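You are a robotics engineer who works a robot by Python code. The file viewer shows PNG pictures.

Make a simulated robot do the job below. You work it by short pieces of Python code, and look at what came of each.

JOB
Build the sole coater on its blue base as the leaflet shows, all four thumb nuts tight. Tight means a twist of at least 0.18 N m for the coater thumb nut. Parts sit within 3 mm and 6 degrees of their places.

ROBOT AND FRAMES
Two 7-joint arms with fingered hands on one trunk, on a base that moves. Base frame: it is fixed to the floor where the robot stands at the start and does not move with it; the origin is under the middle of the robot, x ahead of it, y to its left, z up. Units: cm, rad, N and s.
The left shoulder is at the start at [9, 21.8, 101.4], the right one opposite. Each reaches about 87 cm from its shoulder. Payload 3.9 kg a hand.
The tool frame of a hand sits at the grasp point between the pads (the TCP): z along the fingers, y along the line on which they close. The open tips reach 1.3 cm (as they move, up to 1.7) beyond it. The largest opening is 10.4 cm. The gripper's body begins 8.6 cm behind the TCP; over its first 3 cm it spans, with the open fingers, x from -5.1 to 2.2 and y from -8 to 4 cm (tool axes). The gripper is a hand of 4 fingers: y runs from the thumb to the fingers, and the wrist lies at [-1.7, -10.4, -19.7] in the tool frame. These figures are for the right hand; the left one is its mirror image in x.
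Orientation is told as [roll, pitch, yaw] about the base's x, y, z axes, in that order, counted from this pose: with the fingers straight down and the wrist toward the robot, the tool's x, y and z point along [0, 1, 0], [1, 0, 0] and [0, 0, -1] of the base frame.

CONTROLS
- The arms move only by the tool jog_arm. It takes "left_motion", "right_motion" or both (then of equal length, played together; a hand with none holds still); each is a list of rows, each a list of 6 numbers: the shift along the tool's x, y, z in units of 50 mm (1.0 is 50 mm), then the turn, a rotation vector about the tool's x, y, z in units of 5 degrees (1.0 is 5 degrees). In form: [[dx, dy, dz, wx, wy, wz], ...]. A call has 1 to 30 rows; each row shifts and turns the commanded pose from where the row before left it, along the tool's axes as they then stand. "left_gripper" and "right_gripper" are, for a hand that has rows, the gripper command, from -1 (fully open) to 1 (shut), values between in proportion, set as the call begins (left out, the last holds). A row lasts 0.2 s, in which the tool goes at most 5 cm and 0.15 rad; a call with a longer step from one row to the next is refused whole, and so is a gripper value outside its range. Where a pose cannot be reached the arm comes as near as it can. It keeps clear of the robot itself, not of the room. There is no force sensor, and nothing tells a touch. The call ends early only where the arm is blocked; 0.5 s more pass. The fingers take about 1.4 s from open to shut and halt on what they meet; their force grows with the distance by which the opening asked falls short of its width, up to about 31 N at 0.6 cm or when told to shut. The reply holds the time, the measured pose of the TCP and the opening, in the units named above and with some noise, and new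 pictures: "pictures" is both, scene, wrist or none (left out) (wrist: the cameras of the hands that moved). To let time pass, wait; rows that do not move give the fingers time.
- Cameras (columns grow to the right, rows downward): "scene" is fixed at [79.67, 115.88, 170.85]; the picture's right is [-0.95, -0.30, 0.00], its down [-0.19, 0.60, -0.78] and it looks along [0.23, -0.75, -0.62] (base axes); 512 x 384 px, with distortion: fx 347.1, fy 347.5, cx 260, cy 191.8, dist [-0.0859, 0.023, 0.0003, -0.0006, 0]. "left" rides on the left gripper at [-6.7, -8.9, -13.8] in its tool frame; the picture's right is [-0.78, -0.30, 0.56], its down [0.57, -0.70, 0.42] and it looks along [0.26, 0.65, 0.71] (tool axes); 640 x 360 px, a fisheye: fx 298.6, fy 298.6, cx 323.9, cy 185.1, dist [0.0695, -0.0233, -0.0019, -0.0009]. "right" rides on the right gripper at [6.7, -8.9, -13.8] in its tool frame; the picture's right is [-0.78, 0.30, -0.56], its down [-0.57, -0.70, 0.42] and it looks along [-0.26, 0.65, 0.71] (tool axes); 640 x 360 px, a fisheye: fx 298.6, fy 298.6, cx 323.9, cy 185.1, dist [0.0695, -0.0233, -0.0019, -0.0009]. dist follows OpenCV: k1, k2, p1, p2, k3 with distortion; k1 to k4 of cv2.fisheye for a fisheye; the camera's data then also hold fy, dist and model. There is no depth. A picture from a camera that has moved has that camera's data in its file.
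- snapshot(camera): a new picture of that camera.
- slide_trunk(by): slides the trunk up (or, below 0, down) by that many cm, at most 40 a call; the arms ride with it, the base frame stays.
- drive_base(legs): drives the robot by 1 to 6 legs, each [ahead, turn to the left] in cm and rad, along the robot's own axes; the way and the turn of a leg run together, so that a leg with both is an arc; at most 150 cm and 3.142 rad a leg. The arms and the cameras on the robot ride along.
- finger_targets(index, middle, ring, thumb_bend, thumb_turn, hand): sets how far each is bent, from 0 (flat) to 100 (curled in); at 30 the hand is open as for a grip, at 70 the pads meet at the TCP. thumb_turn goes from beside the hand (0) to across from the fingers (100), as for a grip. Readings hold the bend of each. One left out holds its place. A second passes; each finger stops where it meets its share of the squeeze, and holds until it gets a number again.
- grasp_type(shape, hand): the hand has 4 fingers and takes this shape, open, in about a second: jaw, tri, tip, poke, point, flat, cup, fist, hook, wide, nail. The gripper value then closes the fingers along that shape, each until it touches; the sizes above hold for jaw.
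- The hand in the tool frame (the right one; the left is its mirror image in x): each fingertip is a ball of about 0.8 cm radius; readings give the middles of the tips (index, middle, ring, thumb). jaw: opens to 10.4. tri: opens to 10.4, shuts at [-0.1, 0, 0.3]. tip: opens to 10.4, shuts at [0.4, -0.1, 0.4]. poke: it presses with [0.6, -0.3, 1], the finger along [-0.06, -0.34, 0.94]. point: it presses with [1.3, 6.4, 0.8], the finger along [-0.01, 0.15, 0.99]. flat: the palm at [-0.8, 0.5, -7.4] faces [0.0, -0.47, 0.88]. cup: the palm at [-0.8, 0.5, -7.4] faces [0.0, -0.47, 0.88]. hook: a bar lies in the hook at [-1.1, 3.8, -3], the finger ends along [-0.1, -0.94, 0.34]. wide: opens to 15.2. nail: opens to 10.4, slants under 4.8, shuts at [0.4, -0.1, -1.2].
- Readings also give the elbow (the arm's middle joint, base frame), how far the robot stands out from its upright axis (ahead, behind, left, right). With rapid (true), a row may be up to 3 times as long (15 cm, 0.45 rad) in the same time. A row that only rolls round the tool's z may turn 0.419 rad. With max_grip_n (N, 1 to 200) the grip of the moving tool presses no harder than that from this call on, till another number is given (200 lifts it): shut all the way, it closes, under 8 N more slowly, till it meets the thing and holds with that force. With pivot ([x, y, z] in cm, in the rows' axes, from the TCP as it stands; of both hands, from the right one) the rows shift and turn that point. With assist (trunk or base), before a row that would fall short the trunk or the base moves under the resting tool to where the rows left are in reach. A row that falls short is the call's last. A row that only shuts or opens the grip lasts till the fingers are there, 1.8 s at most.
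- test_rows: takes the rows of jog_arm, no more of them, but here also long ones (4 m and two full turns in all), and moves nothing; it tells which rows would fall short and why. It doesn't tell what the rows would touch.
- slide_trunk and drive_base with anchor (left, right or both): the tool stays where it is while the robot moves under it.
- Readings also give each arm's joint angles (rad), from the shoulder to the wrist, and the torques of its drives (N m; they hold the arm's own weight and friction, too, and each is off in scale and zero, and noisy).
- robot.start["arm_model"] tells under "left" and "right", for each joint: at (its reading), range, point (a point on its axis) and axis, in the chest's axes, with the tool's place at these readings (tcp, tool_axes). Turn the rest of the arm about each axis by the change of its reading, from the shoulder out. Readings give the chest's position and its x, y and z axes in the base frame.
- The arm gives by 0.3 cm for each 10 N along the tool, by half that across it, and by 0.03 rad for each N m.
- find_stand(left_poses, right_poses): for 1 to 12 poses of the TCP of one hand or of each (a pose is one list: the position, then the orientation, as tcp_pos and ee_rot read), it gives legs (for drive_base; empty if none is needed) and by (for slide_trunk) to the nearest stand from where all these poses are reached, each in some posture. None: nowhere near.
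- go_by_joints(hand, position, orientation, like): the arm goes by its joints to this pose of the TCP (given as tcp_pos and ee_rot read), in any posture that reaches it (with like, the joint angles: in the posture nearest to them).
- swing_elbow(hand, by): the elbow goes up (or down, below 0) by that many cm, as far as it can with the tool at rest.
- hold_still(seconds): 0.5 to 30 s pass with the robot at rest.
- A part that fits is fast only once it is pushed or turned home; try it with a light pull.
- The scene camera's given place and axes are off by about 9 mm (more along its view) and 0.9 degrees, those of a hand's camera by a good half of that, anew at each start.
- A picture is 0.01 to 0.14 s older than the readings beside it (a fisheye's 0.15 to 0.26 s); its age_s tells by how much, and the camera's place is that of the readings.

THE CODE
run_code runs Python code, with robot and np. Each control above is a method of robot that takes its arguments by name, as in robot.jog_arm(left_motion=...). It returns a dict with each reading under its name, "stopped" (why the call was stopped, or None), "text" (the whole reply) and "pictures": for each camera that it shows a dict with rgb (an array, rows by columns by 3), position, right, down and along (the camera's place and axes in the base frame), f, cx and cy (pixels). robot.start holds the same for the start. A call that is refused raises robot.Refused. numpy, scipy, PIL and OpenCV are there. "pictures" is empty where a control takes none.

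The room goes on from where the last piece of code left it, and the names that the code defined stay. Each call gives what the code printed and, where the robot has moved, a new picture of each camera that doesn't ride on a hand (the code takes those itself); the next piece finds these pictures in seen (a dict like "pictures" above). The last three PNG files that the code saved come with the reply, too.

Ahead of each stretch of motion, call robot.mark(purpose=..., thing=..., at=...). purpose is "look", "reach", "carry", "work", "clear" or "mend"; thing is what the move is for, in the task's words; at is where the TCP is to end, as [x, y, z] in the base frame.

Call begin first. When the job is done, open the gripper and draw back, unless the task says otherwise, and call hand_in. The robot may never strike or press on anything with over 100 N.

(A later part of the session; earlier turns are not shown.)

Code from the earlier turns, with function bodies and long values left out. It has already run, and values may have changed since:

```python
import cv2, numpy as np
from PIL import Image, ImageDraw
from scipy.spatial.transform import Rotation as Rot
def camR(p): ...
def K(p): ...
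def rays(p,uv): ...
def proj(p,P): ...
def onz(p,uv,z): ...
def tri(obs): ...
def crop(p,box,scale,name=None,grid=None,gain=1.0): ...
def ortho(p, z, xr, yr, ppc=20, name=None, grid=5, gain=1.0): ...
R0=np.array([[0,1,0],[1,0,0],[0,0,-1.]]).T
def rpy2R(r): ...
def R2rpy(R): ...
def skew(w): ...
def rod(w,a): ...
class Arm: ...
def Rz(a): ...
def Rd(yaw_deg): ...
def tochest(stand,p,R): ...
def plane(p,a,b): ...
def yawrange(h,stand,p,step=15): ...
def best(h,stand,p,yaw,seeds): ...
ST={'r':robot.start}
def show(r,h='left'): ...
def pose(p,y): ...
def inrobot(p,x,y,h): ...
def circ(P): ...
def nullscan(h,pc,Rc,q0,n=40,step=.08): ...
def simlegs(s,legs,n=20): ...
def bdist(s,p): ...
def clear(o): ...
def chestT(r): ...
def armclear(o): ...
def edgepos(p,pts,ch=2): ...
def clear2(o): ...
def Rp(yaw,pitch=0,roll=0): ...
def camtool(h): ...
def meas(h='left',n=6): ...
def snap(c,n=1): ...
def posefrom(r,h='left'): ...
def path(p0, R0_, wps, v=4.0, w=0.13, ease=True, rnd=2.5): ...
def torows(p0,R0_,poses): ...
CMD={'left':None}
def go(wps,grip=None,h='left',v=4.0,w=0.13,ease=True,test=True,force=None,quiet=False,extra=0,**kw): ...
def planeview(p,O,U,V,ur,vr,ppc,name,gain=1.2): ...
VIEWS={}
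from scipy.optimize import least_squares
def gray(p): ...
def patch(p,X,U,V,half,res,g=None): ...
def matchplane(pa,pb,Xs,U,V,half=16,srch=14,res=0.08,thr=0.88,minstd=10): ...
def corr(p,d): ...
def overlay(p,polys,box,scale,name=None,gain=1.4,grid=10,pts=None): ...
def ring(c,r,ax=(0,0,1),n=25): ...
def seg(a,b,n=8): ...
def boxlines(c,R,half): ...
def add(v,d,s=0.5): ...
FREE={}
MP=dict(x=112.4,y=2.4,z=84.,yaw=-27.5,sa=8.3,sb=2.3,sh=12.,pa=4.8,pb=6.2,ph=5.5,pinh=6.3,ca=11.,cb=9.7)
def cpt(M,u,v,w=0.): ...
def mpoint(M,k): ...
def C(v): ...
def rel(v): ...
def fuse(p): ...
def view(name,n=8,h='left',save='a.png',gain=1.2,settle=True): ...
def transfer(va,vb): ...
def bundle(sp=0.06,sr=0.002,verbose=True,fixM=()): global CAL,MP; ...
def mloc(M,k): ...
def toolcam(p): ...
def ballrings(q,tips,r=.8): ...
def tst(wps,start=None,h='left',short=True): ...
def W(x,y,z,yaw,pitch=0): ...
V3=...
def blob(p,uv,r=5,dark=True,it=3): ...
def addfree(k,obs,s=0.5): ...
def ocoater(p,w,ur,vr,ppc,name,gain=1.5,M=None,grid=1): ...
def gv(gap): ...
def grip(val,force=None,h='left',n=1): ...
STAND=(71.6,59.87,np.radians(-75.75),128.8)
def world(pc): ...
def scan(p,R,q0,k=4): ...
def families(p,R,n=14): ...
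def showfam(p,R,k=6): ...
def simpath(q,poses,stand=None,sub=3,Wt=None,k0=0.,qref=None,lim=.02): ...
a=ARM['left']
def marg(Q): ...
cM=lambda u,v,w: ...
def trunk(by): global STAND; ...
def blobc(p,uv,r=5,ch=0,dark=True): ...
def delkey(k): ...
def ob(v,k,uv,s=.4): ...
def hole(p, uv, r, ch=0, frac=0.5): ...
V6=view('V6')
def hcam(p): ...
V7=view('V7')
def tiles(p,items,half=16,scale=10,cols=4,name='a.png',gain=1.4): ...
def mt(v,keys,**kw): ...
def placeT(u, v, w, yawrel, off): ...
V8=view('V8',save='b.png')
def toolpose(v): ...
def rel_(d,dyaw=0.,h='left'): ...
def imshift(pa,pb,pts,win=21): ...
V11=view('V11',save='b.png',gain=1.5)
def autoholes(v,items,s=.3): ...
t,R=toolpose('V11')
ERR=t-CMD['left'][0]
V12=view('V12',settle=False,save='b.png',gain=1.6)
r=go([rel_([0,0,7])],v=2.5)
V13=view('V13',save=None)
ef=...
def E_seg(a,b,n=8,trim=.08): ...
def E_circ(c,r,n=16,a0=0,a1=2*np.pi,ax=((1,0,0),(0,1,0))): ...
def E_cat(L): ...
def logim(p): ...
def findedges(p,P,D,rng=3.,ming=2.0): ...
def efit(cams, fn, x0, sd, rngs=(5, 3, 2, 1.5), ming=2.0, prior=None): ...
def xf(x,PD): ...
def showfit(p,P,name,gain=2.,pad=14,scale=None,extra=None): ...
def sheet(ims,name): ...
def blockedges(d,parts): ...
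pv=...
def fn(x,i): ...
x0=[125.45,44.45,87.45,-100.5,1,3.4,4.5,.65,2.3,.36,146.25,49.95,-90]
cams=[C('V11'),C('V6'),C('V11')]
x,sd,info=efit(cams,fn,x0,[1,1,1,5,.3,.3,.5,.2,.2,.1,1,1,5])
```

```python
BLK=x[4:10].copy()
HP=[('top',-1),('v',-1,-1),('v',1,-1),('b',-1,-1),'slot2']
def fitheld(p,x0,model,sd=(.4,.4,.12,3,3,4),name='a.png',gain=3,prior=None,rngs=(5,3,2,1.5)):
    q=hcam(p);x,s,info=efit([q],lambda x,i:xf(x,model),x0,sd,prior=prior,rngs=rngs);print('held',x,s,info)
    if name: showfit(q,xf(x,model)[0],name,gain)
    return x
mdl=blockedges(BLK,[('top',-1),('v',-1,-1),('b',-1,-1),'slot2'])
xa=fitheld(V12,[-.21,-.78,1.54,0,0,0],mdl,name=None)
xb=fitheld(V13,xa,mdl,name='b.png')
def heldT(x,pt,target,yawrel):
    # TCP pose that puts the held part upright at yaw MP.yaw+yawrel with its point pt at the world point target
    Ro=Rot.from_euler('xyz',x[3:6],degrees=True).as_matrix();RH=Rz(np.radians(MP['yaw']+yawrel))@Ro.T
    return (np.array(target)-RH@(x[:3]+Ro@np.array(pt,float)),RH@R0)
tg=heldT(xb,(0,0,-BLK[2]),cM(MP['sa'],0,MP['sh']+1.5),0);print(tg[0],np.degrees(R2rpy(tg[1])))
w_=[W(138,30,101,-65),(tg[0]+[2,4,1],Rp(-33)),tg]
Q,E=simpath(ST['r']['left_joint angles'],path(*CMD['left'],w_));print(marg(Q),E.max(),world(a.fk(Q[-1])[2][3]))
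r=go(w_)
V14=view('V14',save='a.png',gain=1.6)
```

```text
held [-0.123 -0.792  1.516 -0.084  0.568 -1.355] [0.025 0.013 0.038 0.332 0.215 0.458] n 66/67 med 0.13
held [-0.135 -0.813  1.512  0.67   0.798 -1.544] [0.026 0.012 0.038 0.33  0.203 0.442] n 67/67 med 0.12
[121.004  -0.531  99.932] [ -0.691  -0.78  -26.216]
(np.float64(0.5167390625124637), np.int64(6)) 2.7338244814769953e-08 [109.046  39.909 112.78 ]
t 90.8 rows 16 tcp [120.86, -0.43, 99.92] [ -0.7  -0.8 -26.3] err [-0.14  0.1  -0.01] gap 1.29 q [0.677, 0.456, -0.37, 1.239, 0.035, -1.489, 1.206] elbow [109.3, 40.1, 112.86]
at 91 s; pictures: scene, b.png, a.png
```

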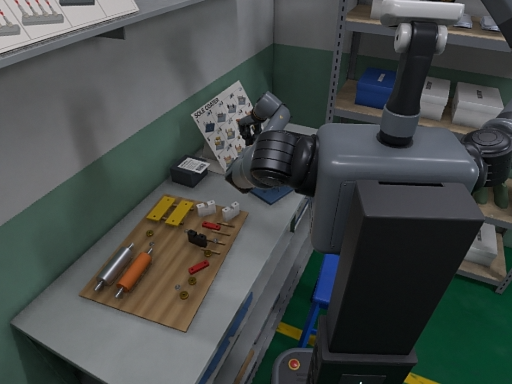

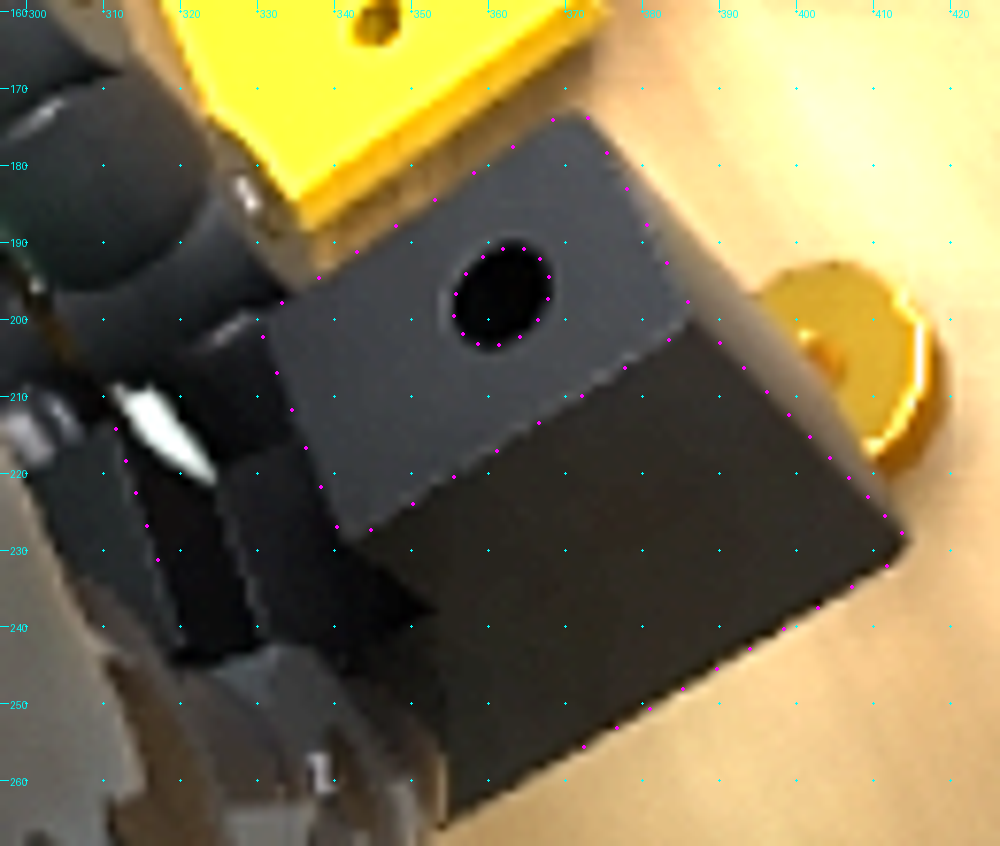

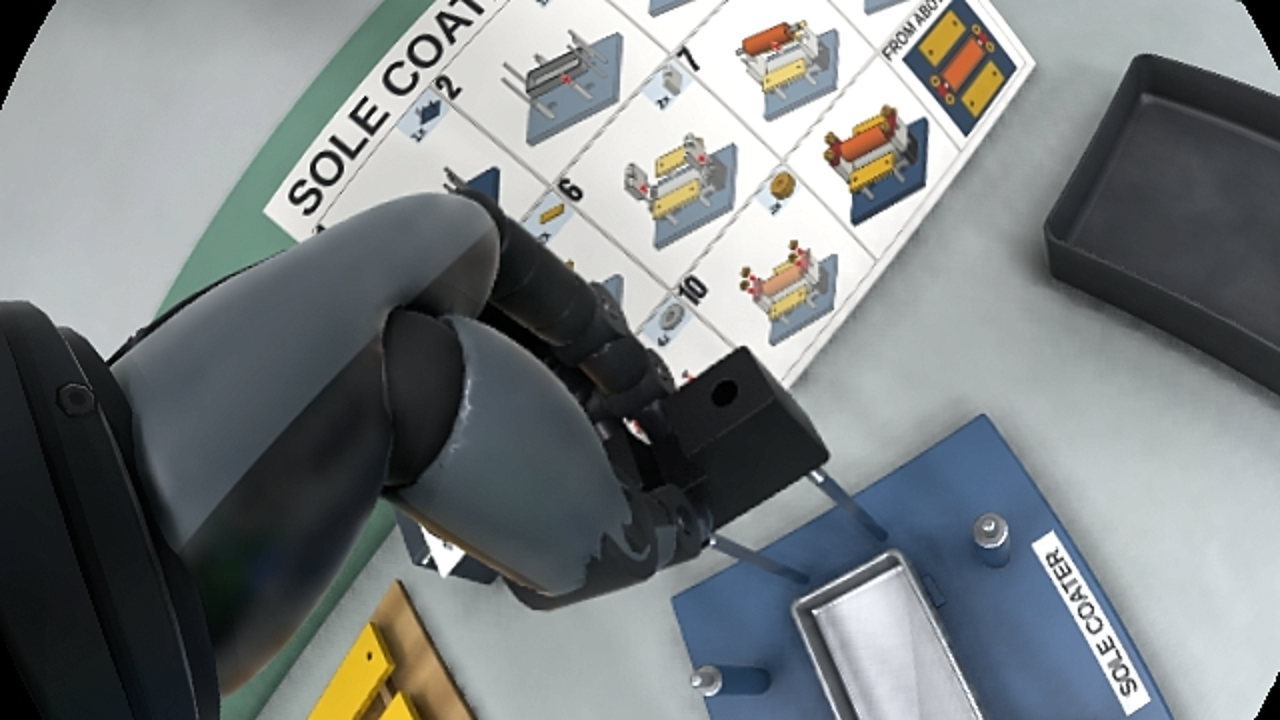

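```python
cf=r'''
HANDPOLY=np.array([(0,145),(50,145),(60,168),(140,115),(200,92),(248,90),(303,125),(338,160),(348,195),(345,235),(372,275),(378,310),(360,330),(318,337),(250,310),(190,255),(150,325),(112,352),(112,360),(0,360)])
def mkmask(polys,hand=HANDPOLY,grow=3):
    m=np.zeros((360,640),np.uint8)
    if hand is not None: cv2.fillPoly(m,[hand.astype(np.int32)],1)
    for P in polys: cv2.fillConvexPoly(m,cv2.convexHull(np.clip(np.array(P),-2000,2000).astype(np.int32)),1)
    return cv2.dilate(m,np.ones((2*grow+1,2*grow+1),np.uint8))
def corners(c,half):
    return np.array([[c[0]+a*half[0],c[1]+b*half[1],c[2]+d*half[2]] for a in(-1,1) for b in(-1,1) for d in(-1,1)])
def E_cyl(cx,cy,r,w0,w1,eye,n=10):
    d=np.array([cx-eye[0],cy-eye[1]]);L=np.linalg.norm(d);d/=L;s=min(r/L,.99);out=[]
    for sg in(-1,1):
        o=r*(sg*np.array([-d[1],d[0]])*np.sqrt(1-s*s)-d*s);out.append(E_seg((cx+o[0],cy+o[1],w0),(cx+o[0],cy+o[1],w1),n,.02))
    return E_cat(out)
def occluded(P,eye,boxes):
    # P in coater frame, boxes (centre, half)
    bad=np.zeros(len(P),bool)
    for c,h in boxes:
        c=np.array(c,float);h=np.array(h,float);d=eye-P;d[np.abs(d)<1e-9]=1e-9
        t1=(c-h-P)/d;t2=(c+h-P)/d;lo=np.minimum(t1,t2).max(1);hi=np.maximum(t1,t2).min(1)
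        inside=(np.abs(P-c)<=h+1e-6).all(1)
        bad|=(lo<hi)&(hi>0)&(lo<1)&~inside
    return bad
def coateredges(G,eye,state):
    E=[]
    for a in(-1,1):
        for b in(-1,1):
            w0=state.get(('stud',a),0)+.4
            if w0<G['sh']-2.2: E.append(E_cyl(a*G['sa'],b*G['sb'],G['rs'],w0,G['sh']-1.8,eye,int(max(3,(G['sh']-1.8-w0)*1.5))))
            if not state.get(('plate',b)):
                if np.hypot(a*G['pa']-eye[0],b*G['pb']-eye[1])>3: E.append(E_cyl(a*G['pa'],b*G['pb'],G['rp'],.4,G['ph']-.5,eye,7))
    for s in(-1,1):
        E.append(E_seg((s*G['ca'],-G['cb'],G['ew'] if s*eye[0]<G['ca'] else -G['bt']),(s*G['ca'],G['cb'],G['ew'] if s*eye[0]<G['ca'] else -G['bt']),24,.04))
        E.append(E_seg((-G['ca'],s*G['cb'],G['ew'] if s*eye[1]<G['cb'] else -G['bt']),(G['ca'],s*G['cb'],G['ew'] if s*eye[1]<G['cb'] else -G['bt']),24,.04))
    l0,l1,l2,l3=G['l0'],G['l1'],G['l2'],G['l3']
    E+=[E_seg((l0,l2,0),(l1,l2,0),12),E_seg((l0,l3,0),(l1,l3,0),12),E_seg((l0,l2,0),(l0,l3,0),3,.25),E_seg((l1,l2,0),(l1,l3,0),3,.25)]
    for pd in state.get('extra',[]): E.append(pd)
    return E_cat(E)
def ccam(p,M=None):
    M=M or MP;q=dict(p);Rr=Rz(-np.radians(M['yaw']));q['position']=Rr@(np.array(p['position'])-[M['x'],M['y'],M['z']])
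    for k in('right','down','along'): q[k]=Rr@np.array(p[k])
    return q
def visible(q,P,mask,state,G):
    eye=q['position'];uv=proj(q,P);ok=(uv[:,0]>4)&(uv[:,0]<635)&(uv[:,1]>4)&(uv[:,1]<355)&(np.hypot(uv[:,0]-324,uv[:,1]-185)<330)
    i=np.clip(uv.round().astype(int),0,[639,359]);ok&=mask[i[:,1],i[:,0]]==0
    bx=list(state.get('boxes',[]))
    for a in(-1,1):
        for b in(-1,1):
            bx+=[((a*G['sa'],b*G['sb'],G['sh']/2),(.45,.45,G['sh']/2+.1)),((a*G['pa'],b*G['pb'],3.2),(.85,.85,3.3))]
    return ok&~occluded(P.copy(),eye,bx)
def dpose(d,PD,c):
    R=Rot.from_rotvec(np.radians(d[3:6])).as_matrix();return (PD[0]-c)@R.T+c+d[:3],PD[1]@R.T
'''
open('cf.py','w').write(cf);exec(cf)
print([cM(0,0,0)],[Rz(-np.radians(MP['yaw']))@(onz(C('V1'),uv,MP['z'])-cM(0,0,0)) for uv in((568.2,250.7),(578,245.7),(610.5,325),(602,329.5))])
G=dict(MP);G.update(rs=.3,rp=.7,ew=-.05,bt=1.1,l0=-4.6,l1=4.6,l2=-8.1,l3=-9.4)
TRAYBOX=((0,0,1.25),(7.3,3.,1.3))
STATE={'boxes':[TRAYBOX]}
def heldpoly(p,x,c,half):
    return proj(hcam(p),xf(x,(corners(c,half),np.zeros((8,3))))[0])
blkpoly=lambda p,x,H=None: heldpoly(p,x,(0,0,-(H or BLK[2])/2),(BLK[0],BLK[1],(H or BLK[2])/2))
openhand=np.array([(0,145),(50,145),(60,168),(140,115),(200,92),(248,90),(303,118),(335,150),(342,185),(310,208),(340,270),(392,325),(385,360),(0,360)])
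trp=lambda p: heldpoly(p,np.array([.22,.65,.88,0,0,0]),(0,0,-1.2),(2.95,7.3,1.3))
CV={'V1':(mkmask([],openhand),{}),'V2c':(mkmask([],openhand),{}),'V7':(mkmask([trp(V7)]),{}),'V8':(mkmask([trp(V8)]),{}),'V10':(mkmask([],openhand),STATE),'V14':(mkmask([blkpoly(V14,xb)]),STATE)}
gk=['sa','sb','pa','pb','ca','cb','rs','rp','bt','l0','l1','l2','l3']
vs=list(CV);cams=[ccam(C(v)) for v in vs]
vis=[visible(q,coateredges(G,q['position'],CV[v][1])[0],CV[v][0],CV[v][1],G) for v,q in zip(vs,cams)]
def fn(x,i):
    g=dict(G);g.update(zip(gk,x[:len(gk)]));P,D=coateredges(g,cams[i]['position'],CV[vs[i]][1])
    return dpose(x[len(gk)+6*i:len(gk)+6*i+6],(P[vis[i]],D[vis[i]]),np.array([0,0,8.]))
x0=[G[k] for k in gk]+[0]*6*len(vs);sd=[.05,.05,.05,.05,.1,.1,.05,.1,.3,.3,.3,.3,.3]+[.08,.08,.08,.15,.15,.15]*len(vs)
x,s_,info=efit(cams,fn,x0,sd,rngs=(3,2,1.5));print(info,dict(zip(gk,x[:len(gk)].round(3))));print(x[len(gk):].reshape(-1,6));print(s_[len(gk):].reshape(-1,6))
showfit(cams[-1],fn(x,len(vs)-1)[0],'a.png',1.6);showfit(cams[1],fn(x,1)[0],'b.png',1.6);showfit(cams[3],fn(x,3)[0],'c.png',1.6)
```

```text
[array([112.81 ,   2.881,  83.783])] [array([ 4.477, -8.22 ,  0.   ]), array([ 4.504, -9.435,  0.   ]), array([-4.444, -9.416,  0.   ]), array([-4.466, -8.448,  0.   ])]
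n 959/961 med 0.13 {'sa': np.float64(8.68), 'sb': np.float64(2.295), 'pa': np.float64(4.991), 'pb': np.float64(6.576), 'ca': np.float64(11.436), 'cb': np.float64(9.901), 'rs': np.float64(0.281), 'rp': np.float64(0.678), 'bt': np.float64(1.49), 'l0': np.float64(-4.479), 'l1': np.float64(4.543), 'l2': np.float64(-8.185), 'l3': np.float64(-9.414)}
[[-0.015 -0.007  0.043 -0.042  0.133  0.106]
 [-0.043  0.092  0.058 -0.048  0.145 -0.035]
 [-0.02   0.034 -0.015 -0.111  0.109  0.138]
 [-0.024 -0.002 -0.164 -0.127  0.017  0.06 ]
 [ 0.008 -0.107 -0.057 -0.048  0.081  0.115]
 [ 0.043 -0.025 -0.032 -0.097  0.032 -0.086]]
[[0.021 0.015 0.044 0.072 0.119 0.072]
 [0.019 0.024 0.044 0.101 0.082 0.053]
 [0.013 0.017 0.056 0.107 0.08  0.072]
 [0.011 0.016 0.03  0.089 0.056 0.057]
 [0.014 0.026 0.045 0.131 0.08  0.066]
 [0.021 0.017 0.054 0.095 0.126 0.074]]
at 91 s; pictures: a.png, b.png, c.png
```

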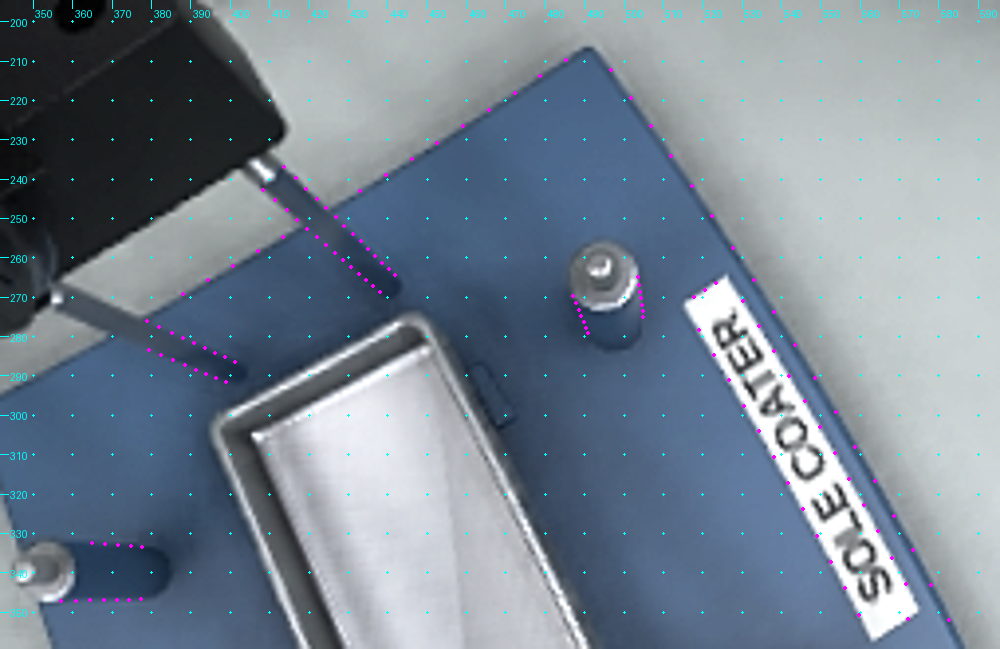

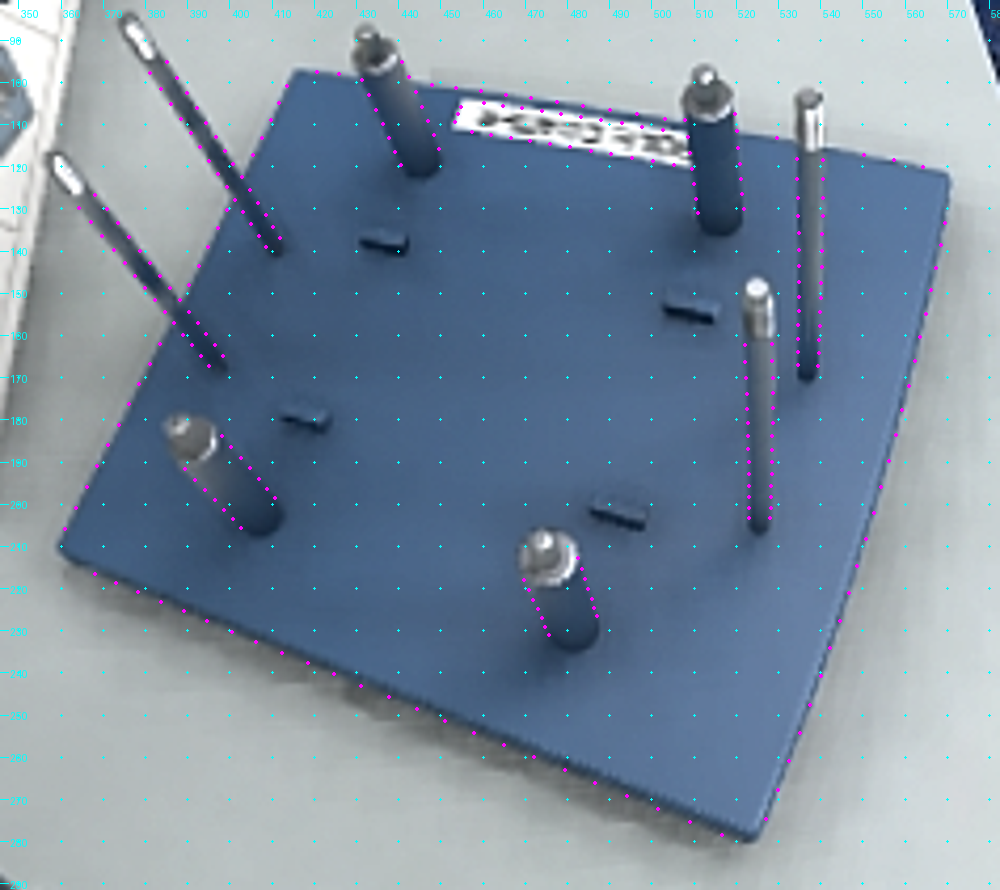

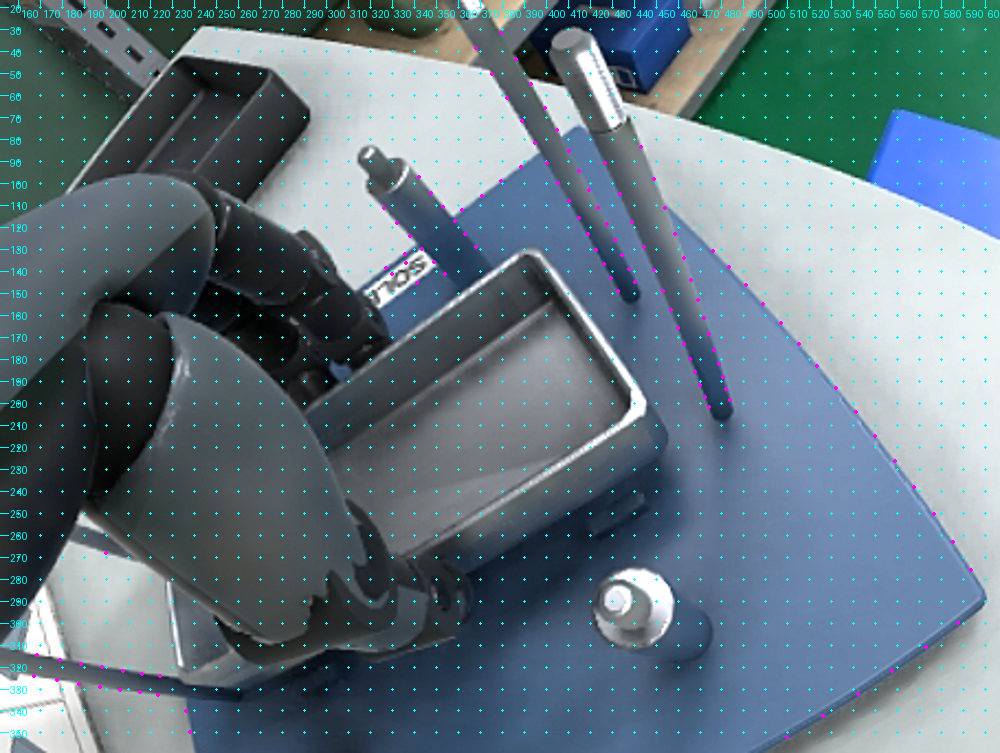

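```python
G.update(zip(gk,map(float,x[:len(gk)])));G['rs']=.29
_src=cf.split('def coateredges')[1].split('def ccam')[0]
def coateredges(G,eye,state):
    E=[]
    for a_ in(-1,1):
        for b in(-1,1):
            w0=state.get(('stud',a_),0)+.4
            if w0<G['sh']-2.2: E.append(E_cyl(a_*G['sa'],b*G['sb'],G['rs'],w0,G['sh']-1.8,eye,int(max(3,(G['sh']-1.8-w0)*2))))
            if not state.get(('plate',b)) and np.hypot(a_*G['pa']-eye[0],b*G['pb']-eye[1])>3: E.append(E_cyl(a_*G['pa'],b*G['pb'],G['rp'],.4,G['ph']-.5,eye,7))
    for s in(-1,1):
        if s*eye[0]<G['ca']: E.append(E_seg((s*G['ca'],-G['cb'],G['ew']),(s*G['ca'],G['cb'],G['ew']),24,.04))
        if s*eye[1]<G['cb']: E.append(E_seg((-G['ca'],s*G['cb'],G['ew']),(G['ca'],s*G['cb'],G['ew']),24,.04))
    l0,l1,l2,l3=G['l0'],G['l1'],G['l2'],G['l3']
    E+=[E_seg((l0,l2,0),(l1,l2,0),12),E_seg((l0,l3,0),(l1,l3,0),12),E_seg((l0,l2,0),(l0,l3,0),3,.25),E_seg((l1,l2,0),(l1,l3,0),3,.25)]
    return E_cat(E+state.get('extra',[]))
def locate(v,polys,state=None,hand=HANDPOLY,name='b.png',sd=(.09,.09,.09,.15,.15,.15),rngs=(4,2.5,1.5),gain=1.6):
    # returns the H frame (position, rotation) in the coater frame
    state=state or STATE;p=VIEWS[v];q=ccam(C(v));PD=coateredges(G,q['position'],state);m=visible(q,PD[0],mkmask(polys,hand),state,G);PD=(PD[0][m],PD[1][m])
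    t,R=toolpose(v);Rr=Rz(-np.radians(MP['yaw']));tH=Rr@(t-cM(0,0,0));RH=Rr@R@R0
    d,s,info=efit([q],lambda x,i:dpose(x,PD,tH),np.zeros(6),sd,rngs=rngs);Rd_=Rot.from_rotvec(np.radians(d[3:])).as_matrix()
    print('base shift',d,'sd',s,info)
    if name: showfit(q,dpose(d,PD,tH)[0],name,gain)
    p['H']=(tH-Rd_.T@d[:3],Rd_.T@RH);return p['H']
def partin(Hc,x,pts):
    R=Hc[1]@Rot.from_euler('xyz',x[3:6],degrees=True).as_matrix();o=Hc[0]+Hc[1]@x[:3]
    return np.array(pts,float)@R.T+o,Rot.from_matrix(R).as_euler('xyz',degrees=True)
xc=fitheld(V14,xb,mdl,name='a.png',prior=xb)
Hc=locate('V14',[blkpoly(V14,xc)])
print(partin(Hc,xc,[(0,-BLK[4],-BLK[2]),(0,BLK[4],-BLK[2])]),G['sa'],G['sb'],G['sh'])
```

```text
held [-0.15  -0.847  1.512  0.865  0.7   -0.499] [0.028 0.013 0.04  0.423 0.212 0.499] n 66/67 med 0.21
base shift [ 0.045 -0.023 -0.049 -0.103  0.01  -0.073] sd [0.033 0.021 0.041 0.083 0.12  0.061] n 149/149 med 0.18
(array([[ 8.52 , -2.29 , 13.316],
       [ 8.441,  2.296, 13.332]]), array([ 0.199, -0.065,  0.997])) 8.680359577963435 2.2949615328715183 11.752656270835699
at 91 s; pictures: a.png, b.png
```

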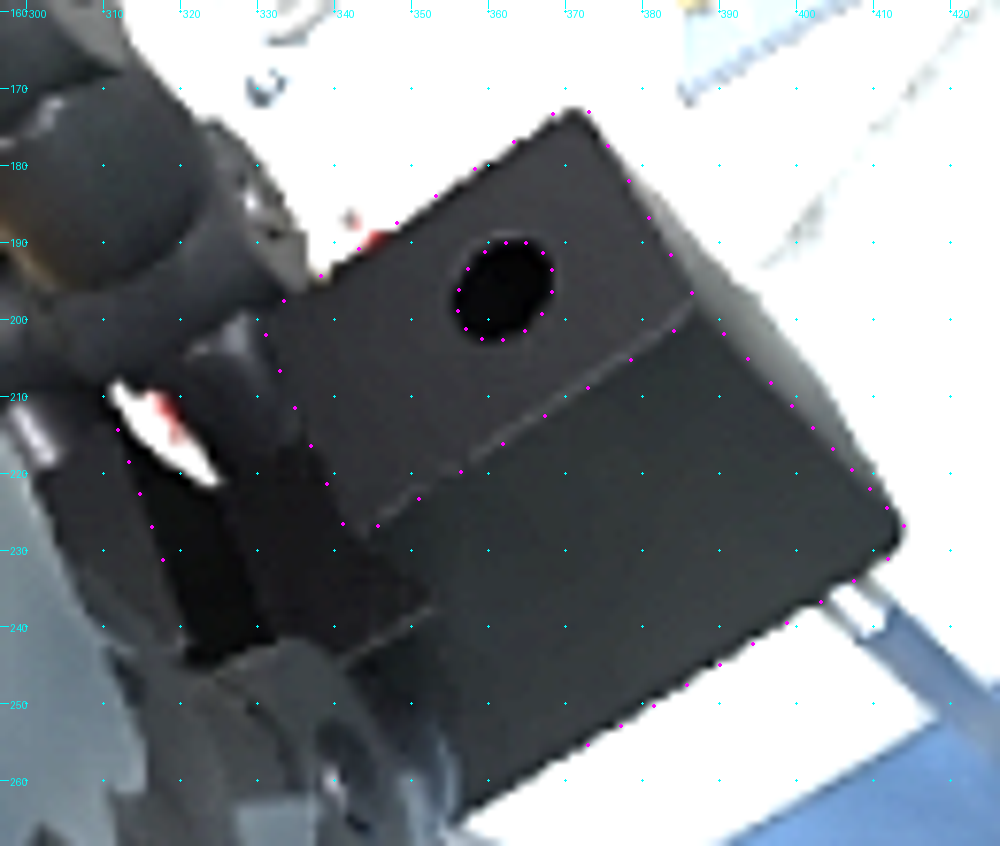

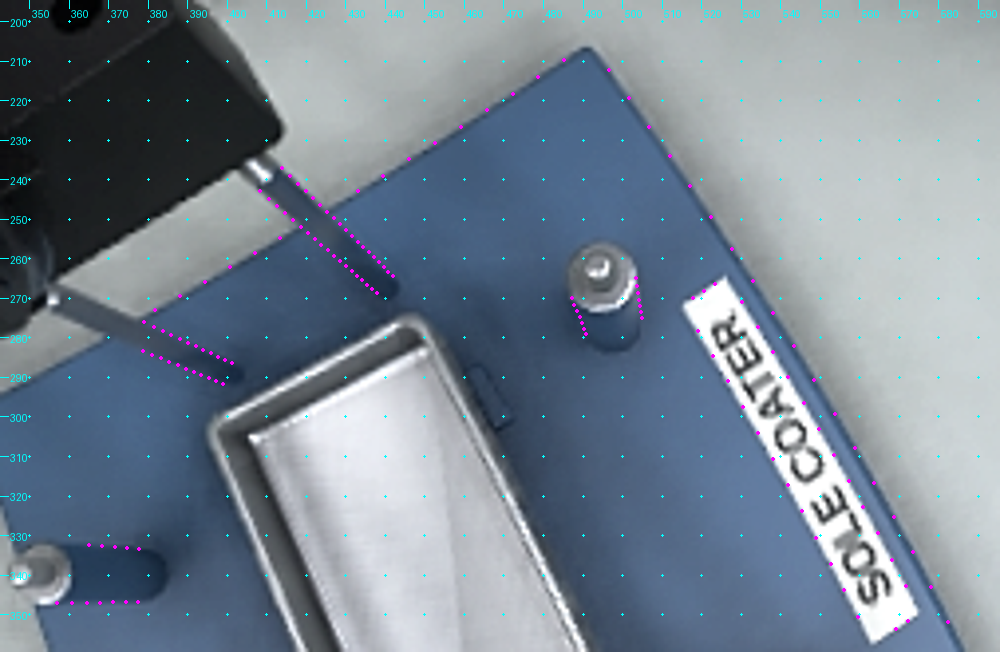

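```python
def cmove(duvw,drot=(0,0,0),about=(0,0,0)):
    # shift in the coater frame, turn (deg, coater axes) about a point given in the H frame
    p,R=CMD['left'];Rc_=Rz(np.radians(MP['yaw']));dR=Rc_@Rot.from_euler('xyz',drot,degrees=True).as_matrix()@Rc_.T
    piv=p+R@R0@np.array(about,float);return (piv+dR@(p-piv)+Rc_@np.array(duvw,float),dR@R)
def botpt(x,H): return x[:3]+Rot.from_euler('xyz',x[3:6],degrees=True).as_matrix()@[0,0,-H]
r=go([cmove((.2,0,-1.15),(0,0,-.7),botpt(xc,BLK[2]))],v=.5)
V15=view('V15',save=None)
xc=fitheld(V15,xc,mdl,name='a.png',prior=xb)
Hc=locate('V15',[blkpoly(V15,xc)])
print(partin(Hc,xc,[(0,-BLK[4],-BLK[2]),(0,BLK[4],-BLK[2])]))
```

```text
t 92.5 rows 4 tcp [121.0, -0.56, 98.78] [ -0.8  -0.7 -27. ] err [-0.19  0.07 -0.  ] gap 1.29 q [0.668, 0.454, -0.375, 1.22, 0.037, -1.452, 1.204] elbow [109.23, 40.11, 112.78]
held [-0.149 -0.847  1.503  1.072  0.685 -0.277] [0.028 0.012 0.04  0.387 0.216 0.484] n 67/67 med 0.18
base shift [ 0.049 -0.057 -0.018 -0.098  0.021 -0.09 ] sd [0.03  0.018 0.041 0.082 0.121 0.063] n 143/144 med 0.19
(array([[ 8.704, -2.241, 12.118],
       [ 8.651,  2.345, 12.148]]), array([ 0.376, -0.08 ,  0.66 ]))
at 93 s; pictures: scene, a.png, b.png
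```

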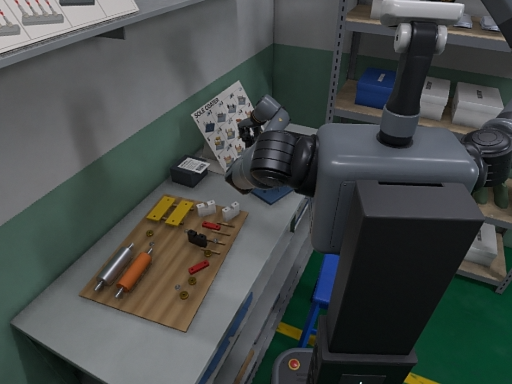

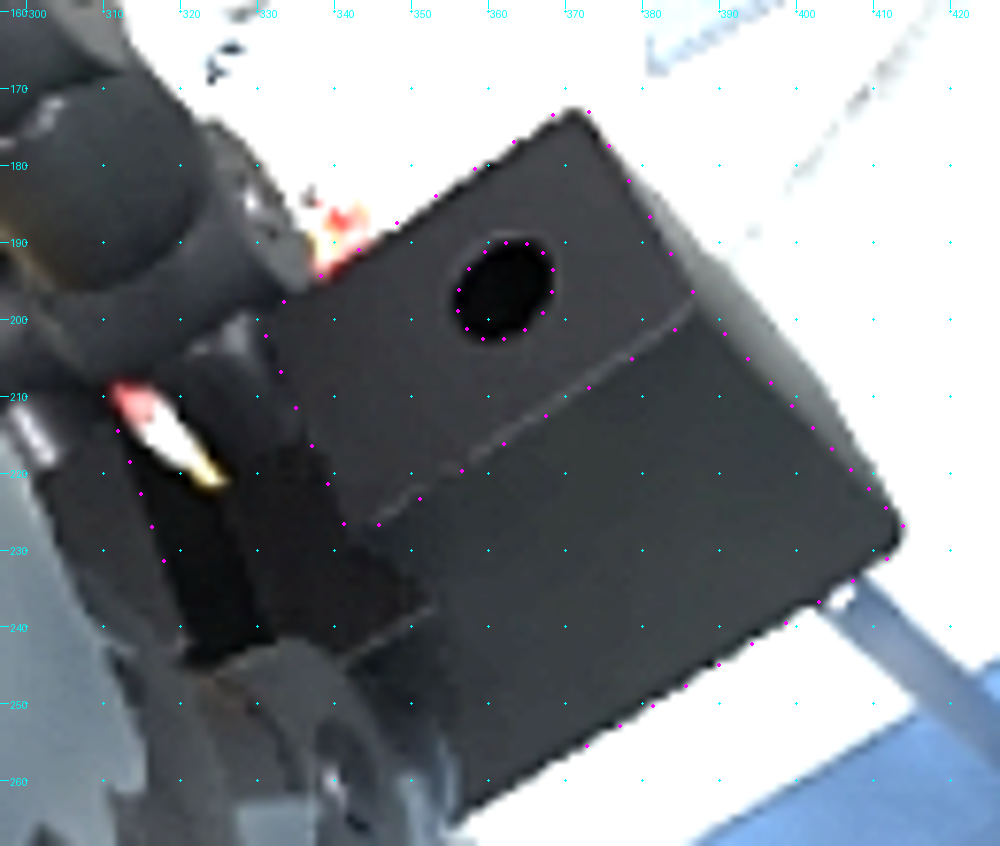

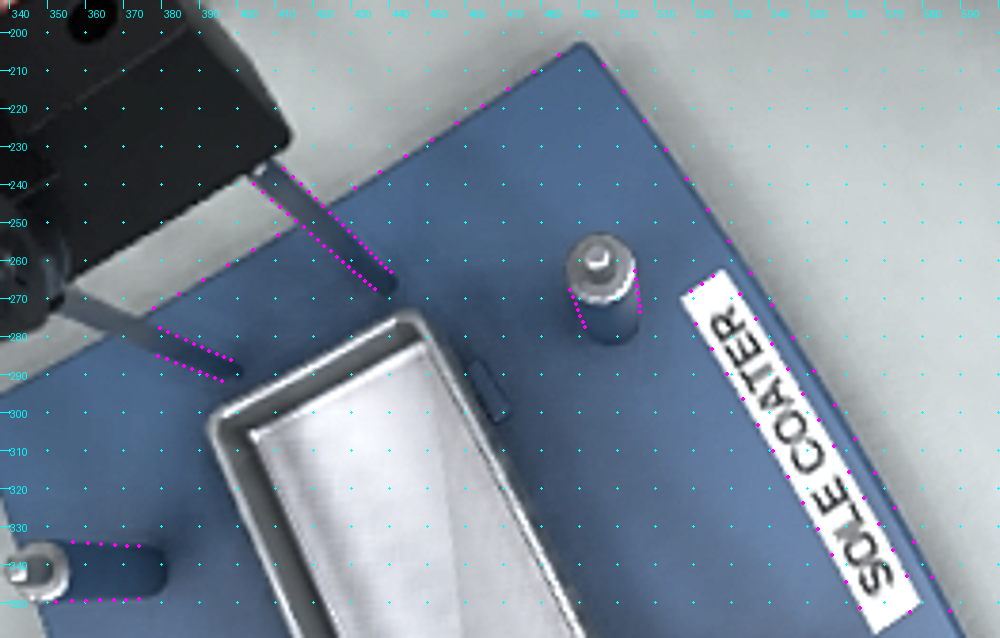

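```python
r=go([cmove((0,-.05,-.2),(0,0,-.3),botpt(xc,BLK[2])),cmove((0,-.05,-1.1),(0,0,-.3),botpt(xc,BLK[2]))],v=.3)
V16=view('V16',save=None)
xd=fitheld(V16,xc,mdl,name='a.png',prior=xb)
Hc=locate('V16',[blkpoly(V16,xd)])
print(partin(Hc,xd,[(0,-BLK[4],-BLK[2]),(0,BLK[4],-BLK[2])]),r['left_joint torques'])
```

```text
t 94.2 rows 5 tcp [121.08, -0.6, 97.7] [ -0.7  -0.5 -27.3] err [-0.09  0.08  0.02] gap 1.29 q [0.667, 0.447, -0.384, 1.19, 0.033, -1.421, 1.206] elbow [108.96, 40.26, 112.33]
held [-0.147 -0.847  1.488  1.294  0.93  -0.319] [0.03  0.013 0.043 0.419 0.217 0.508] n 65/67 med 0.19
base shift [ 0.026  0.06  -0.    -0.081  0.029 -0.029] sd [0.029 0.02  0.039 0.093 0.12  0.059] n 134/134 med 0.19
(array([[ 8.731, -2.379, 10.981],
       [ 8.72 ,  2.207, 11.036]]), array([0.683, 0.286, 0.133])) [18.28, 7.15, 3.88, 4.94, -1.17, 0.73, 0.05]
at 95 s; pictures: scene, a.png, b.png
```

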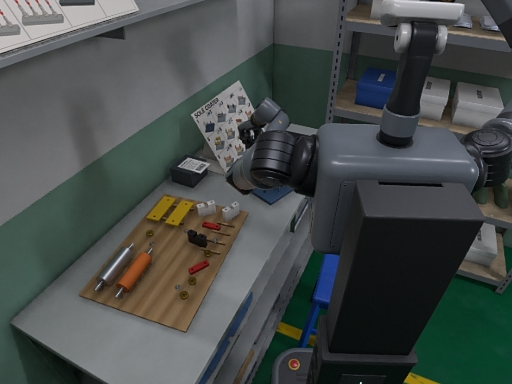

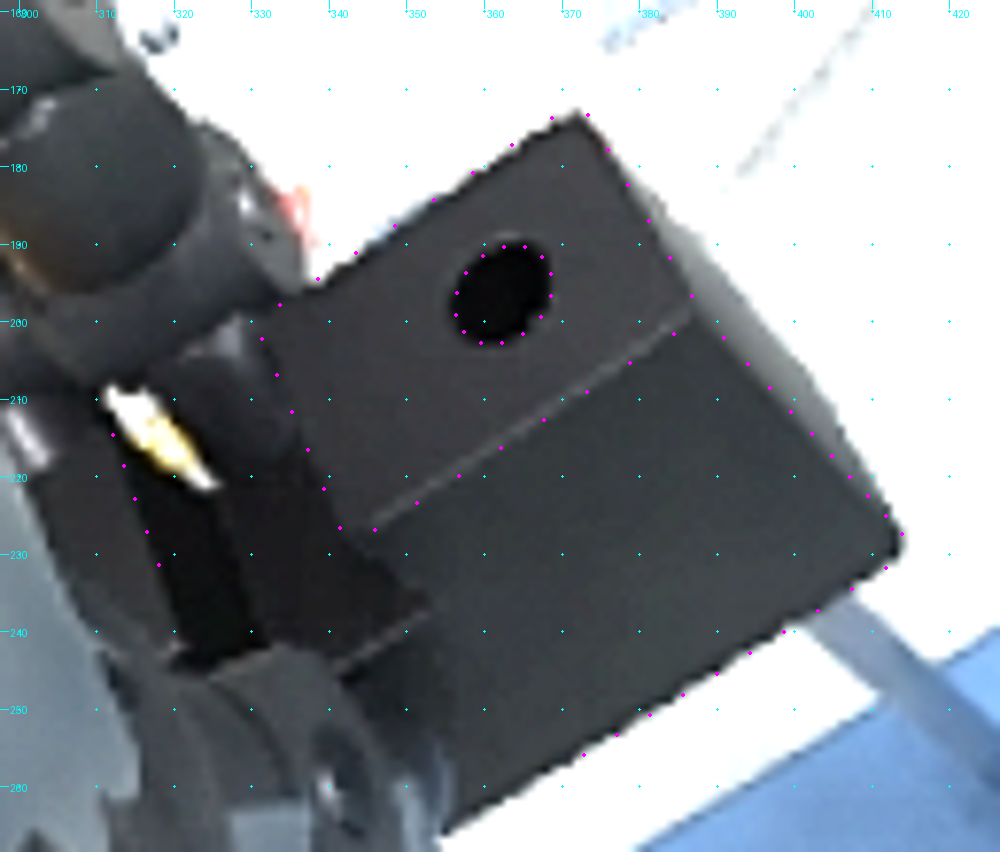

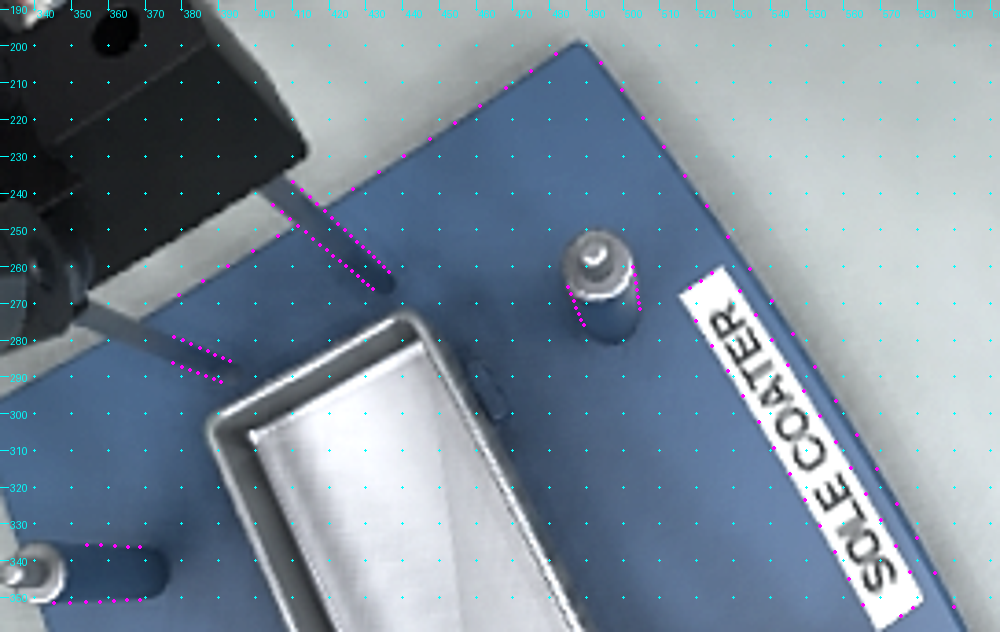

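```python
r=go([cmove((-.04,.07,-1.0),(-.4,-.2,0),botpt(xd,BLK[2])),cmove((-.04,.07,-8.6),(-.4,-.2,0),botpt(xd,BLK[2]))],v=.9)
V17=view('V17',save='c.png',gain=1.8)
xd=fitheld(V17,xd,mdl,name=None,prior=xb)
Hc=locate('V17',[blkpoly(V17,xd)],dict(STATE,**{'dummy':0}))
print(partin(Hc,xd,[(0,-BLK[4],-BLK[2]),(0,BLK[4],-BLK[2])]),r['left_joint torques'],r['left_fingertips'])
```

```text
t 97.4 rows 11 tcp [121.32, -0.55, 90.51] [ -1.4  -1.4 -27.6] err [0.15 0.02 1.43] gap 0.36 q [0.641, 0.396, -0.431, 1.004, -0.019, -1.216, 1.285] elbow [107.56, 40.61, 111.33]
held [-0.074 -0.832  1.485 -0.095  0.372 -1.03 ] [0.077 0.026 0.067 1.23  0.575 1.183] n 24/67 med 0.39
base shift [-0.018  0.045 -0.019 -0.014 -0.007 -0.095] sd [0.018 0.015 0.043 0.124 0.123 0.065] n 72/73 med 0.16
(array([[ 9.108, -2.336,  3.902],
       [ 9.171,  2.248,  3.769]]), array([-1.662, -1.168, -0.756])) [7.63, -1.35, -0.66, 0.84, 1.27, -0.01, -0.13] [[-0.69, 0.51, 0.25], [1.1, 0.4, 0.14], [2.99, -0.37, -6.5], [0.12, -0.25, -0.06]]
at 98 s; pictures: scene, c.png, b.png
```

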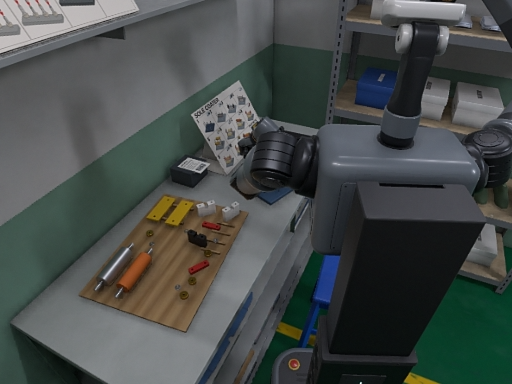

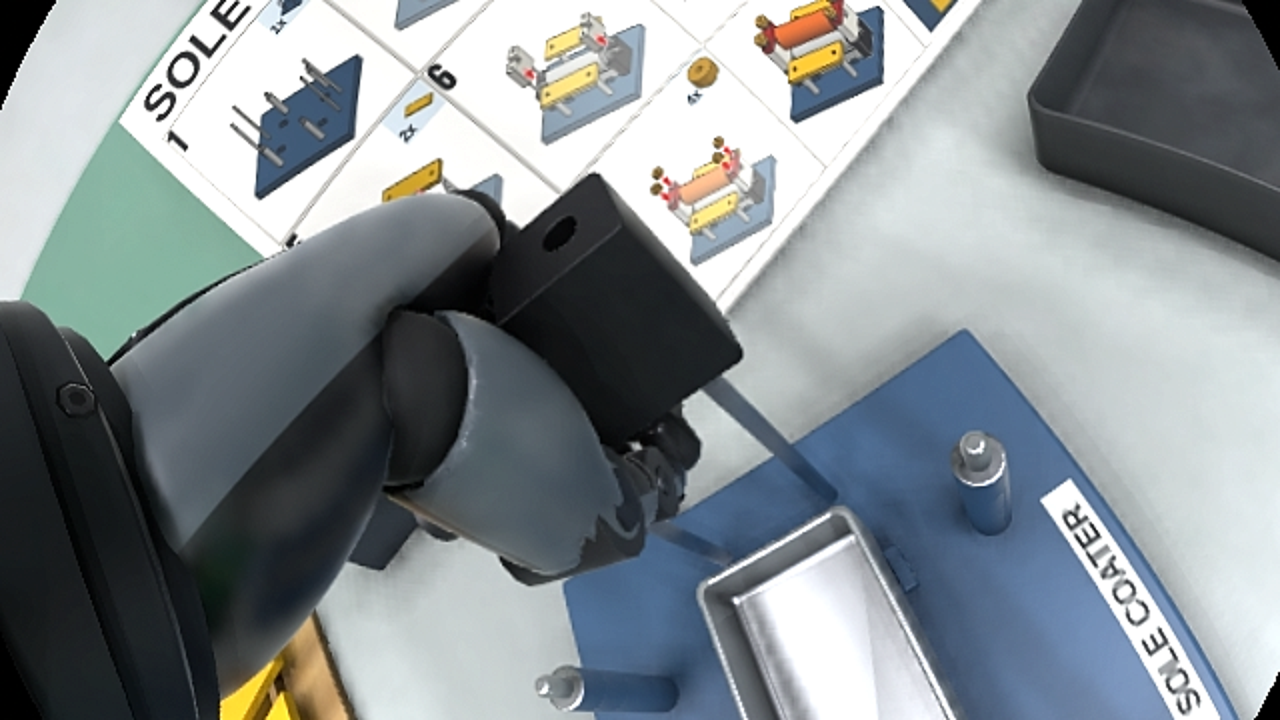

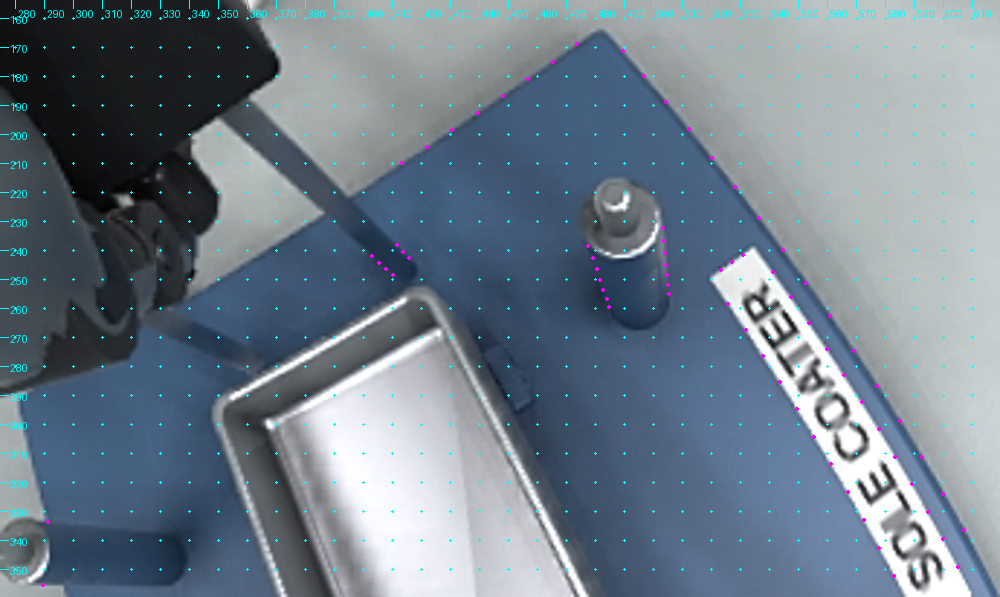

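```python
def wrench(r1,r0):
    q=np.array(r1['left_joint angles']);t,R_,Ps,As=a.fk(q);J=np.r_[np.cross(As,t-Ps).T/100,As.T]
    dt=np.array(r1['left_joint torques'])-np.array(r0['left_joint torques']);F=np.linalg.lstsq(J[:3].T,dt,rcond=None)[0];return Rz(STAND[2])@F
print('force guess',wrench(ST['r'],V16['read']))
robot.mark(purpose='mend',thing='first black bearing block, stuck on the studs',at=list(np.round(CMD['left'][0]+[0,0,1.5],1)))
r=go([cmove((0,0,1.5))],v=.8)
V18=view('V18',save=None)
print(ST['r']['left_fingertips'],ST['r']['left_tcp_pos'],ST['r']['left_joint torques'])
crop(V18,(220,70,440,300),5.5,'a.png',10,3)
mdl2=blockedges(BLK,[('top',-1),('v',-1,-1)]);
for z0 in(5.5,6,6.5): fitheld(V18,[-.3,-.85,z0,0,0,0],mdl2,sd=(.5,.5,1,4,4,4),name='b.png',rngs=(8,5,3,2,1.5))
```

```text
force guess [ -8.465   1.767 -17.438]
t 99.0 rows 3 tcp [121.18, -0.44, 90.62] [ -1.3  -1.1 -27.5] err [0.01 0.13 0.04] gap 0.0 q [0.627, 0.401, -0.422, 1.04, -0.019, -1.241, 1.278] elbow [107.95, 40.99, 111.21]
[[-0.74, 0.47, 0.34], [1.18, 0.38, 0.23], [2.99, -0.37, -6.5], [0.11, -0.33, -0.09]] [121.19, -0.44, 90.62] [17.28, 3.78, 2.23, 4.96, -0.57, 0.18, -0.02]
held [ 0.705 -1.085  5.855  7.393 -2.036  7.465] [0.105 0.021 0.093 0.504 3.659 0.875] n 25/52 med 0.20
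held [-0.305 -0.95   6.71   5.8   -2.75   8.89 ] [0.447 0.077 0.045 1.592 3.043 0.838] n 16/52 med 0.20
held [-0.758 -1.025  6.777  0.646  1.789  7.424] [0.087 0.019 0.042 0.531 2.71  0.787] n 26/52 med 0.36
at 99 s; pictures: scene, a.png, b.png
```

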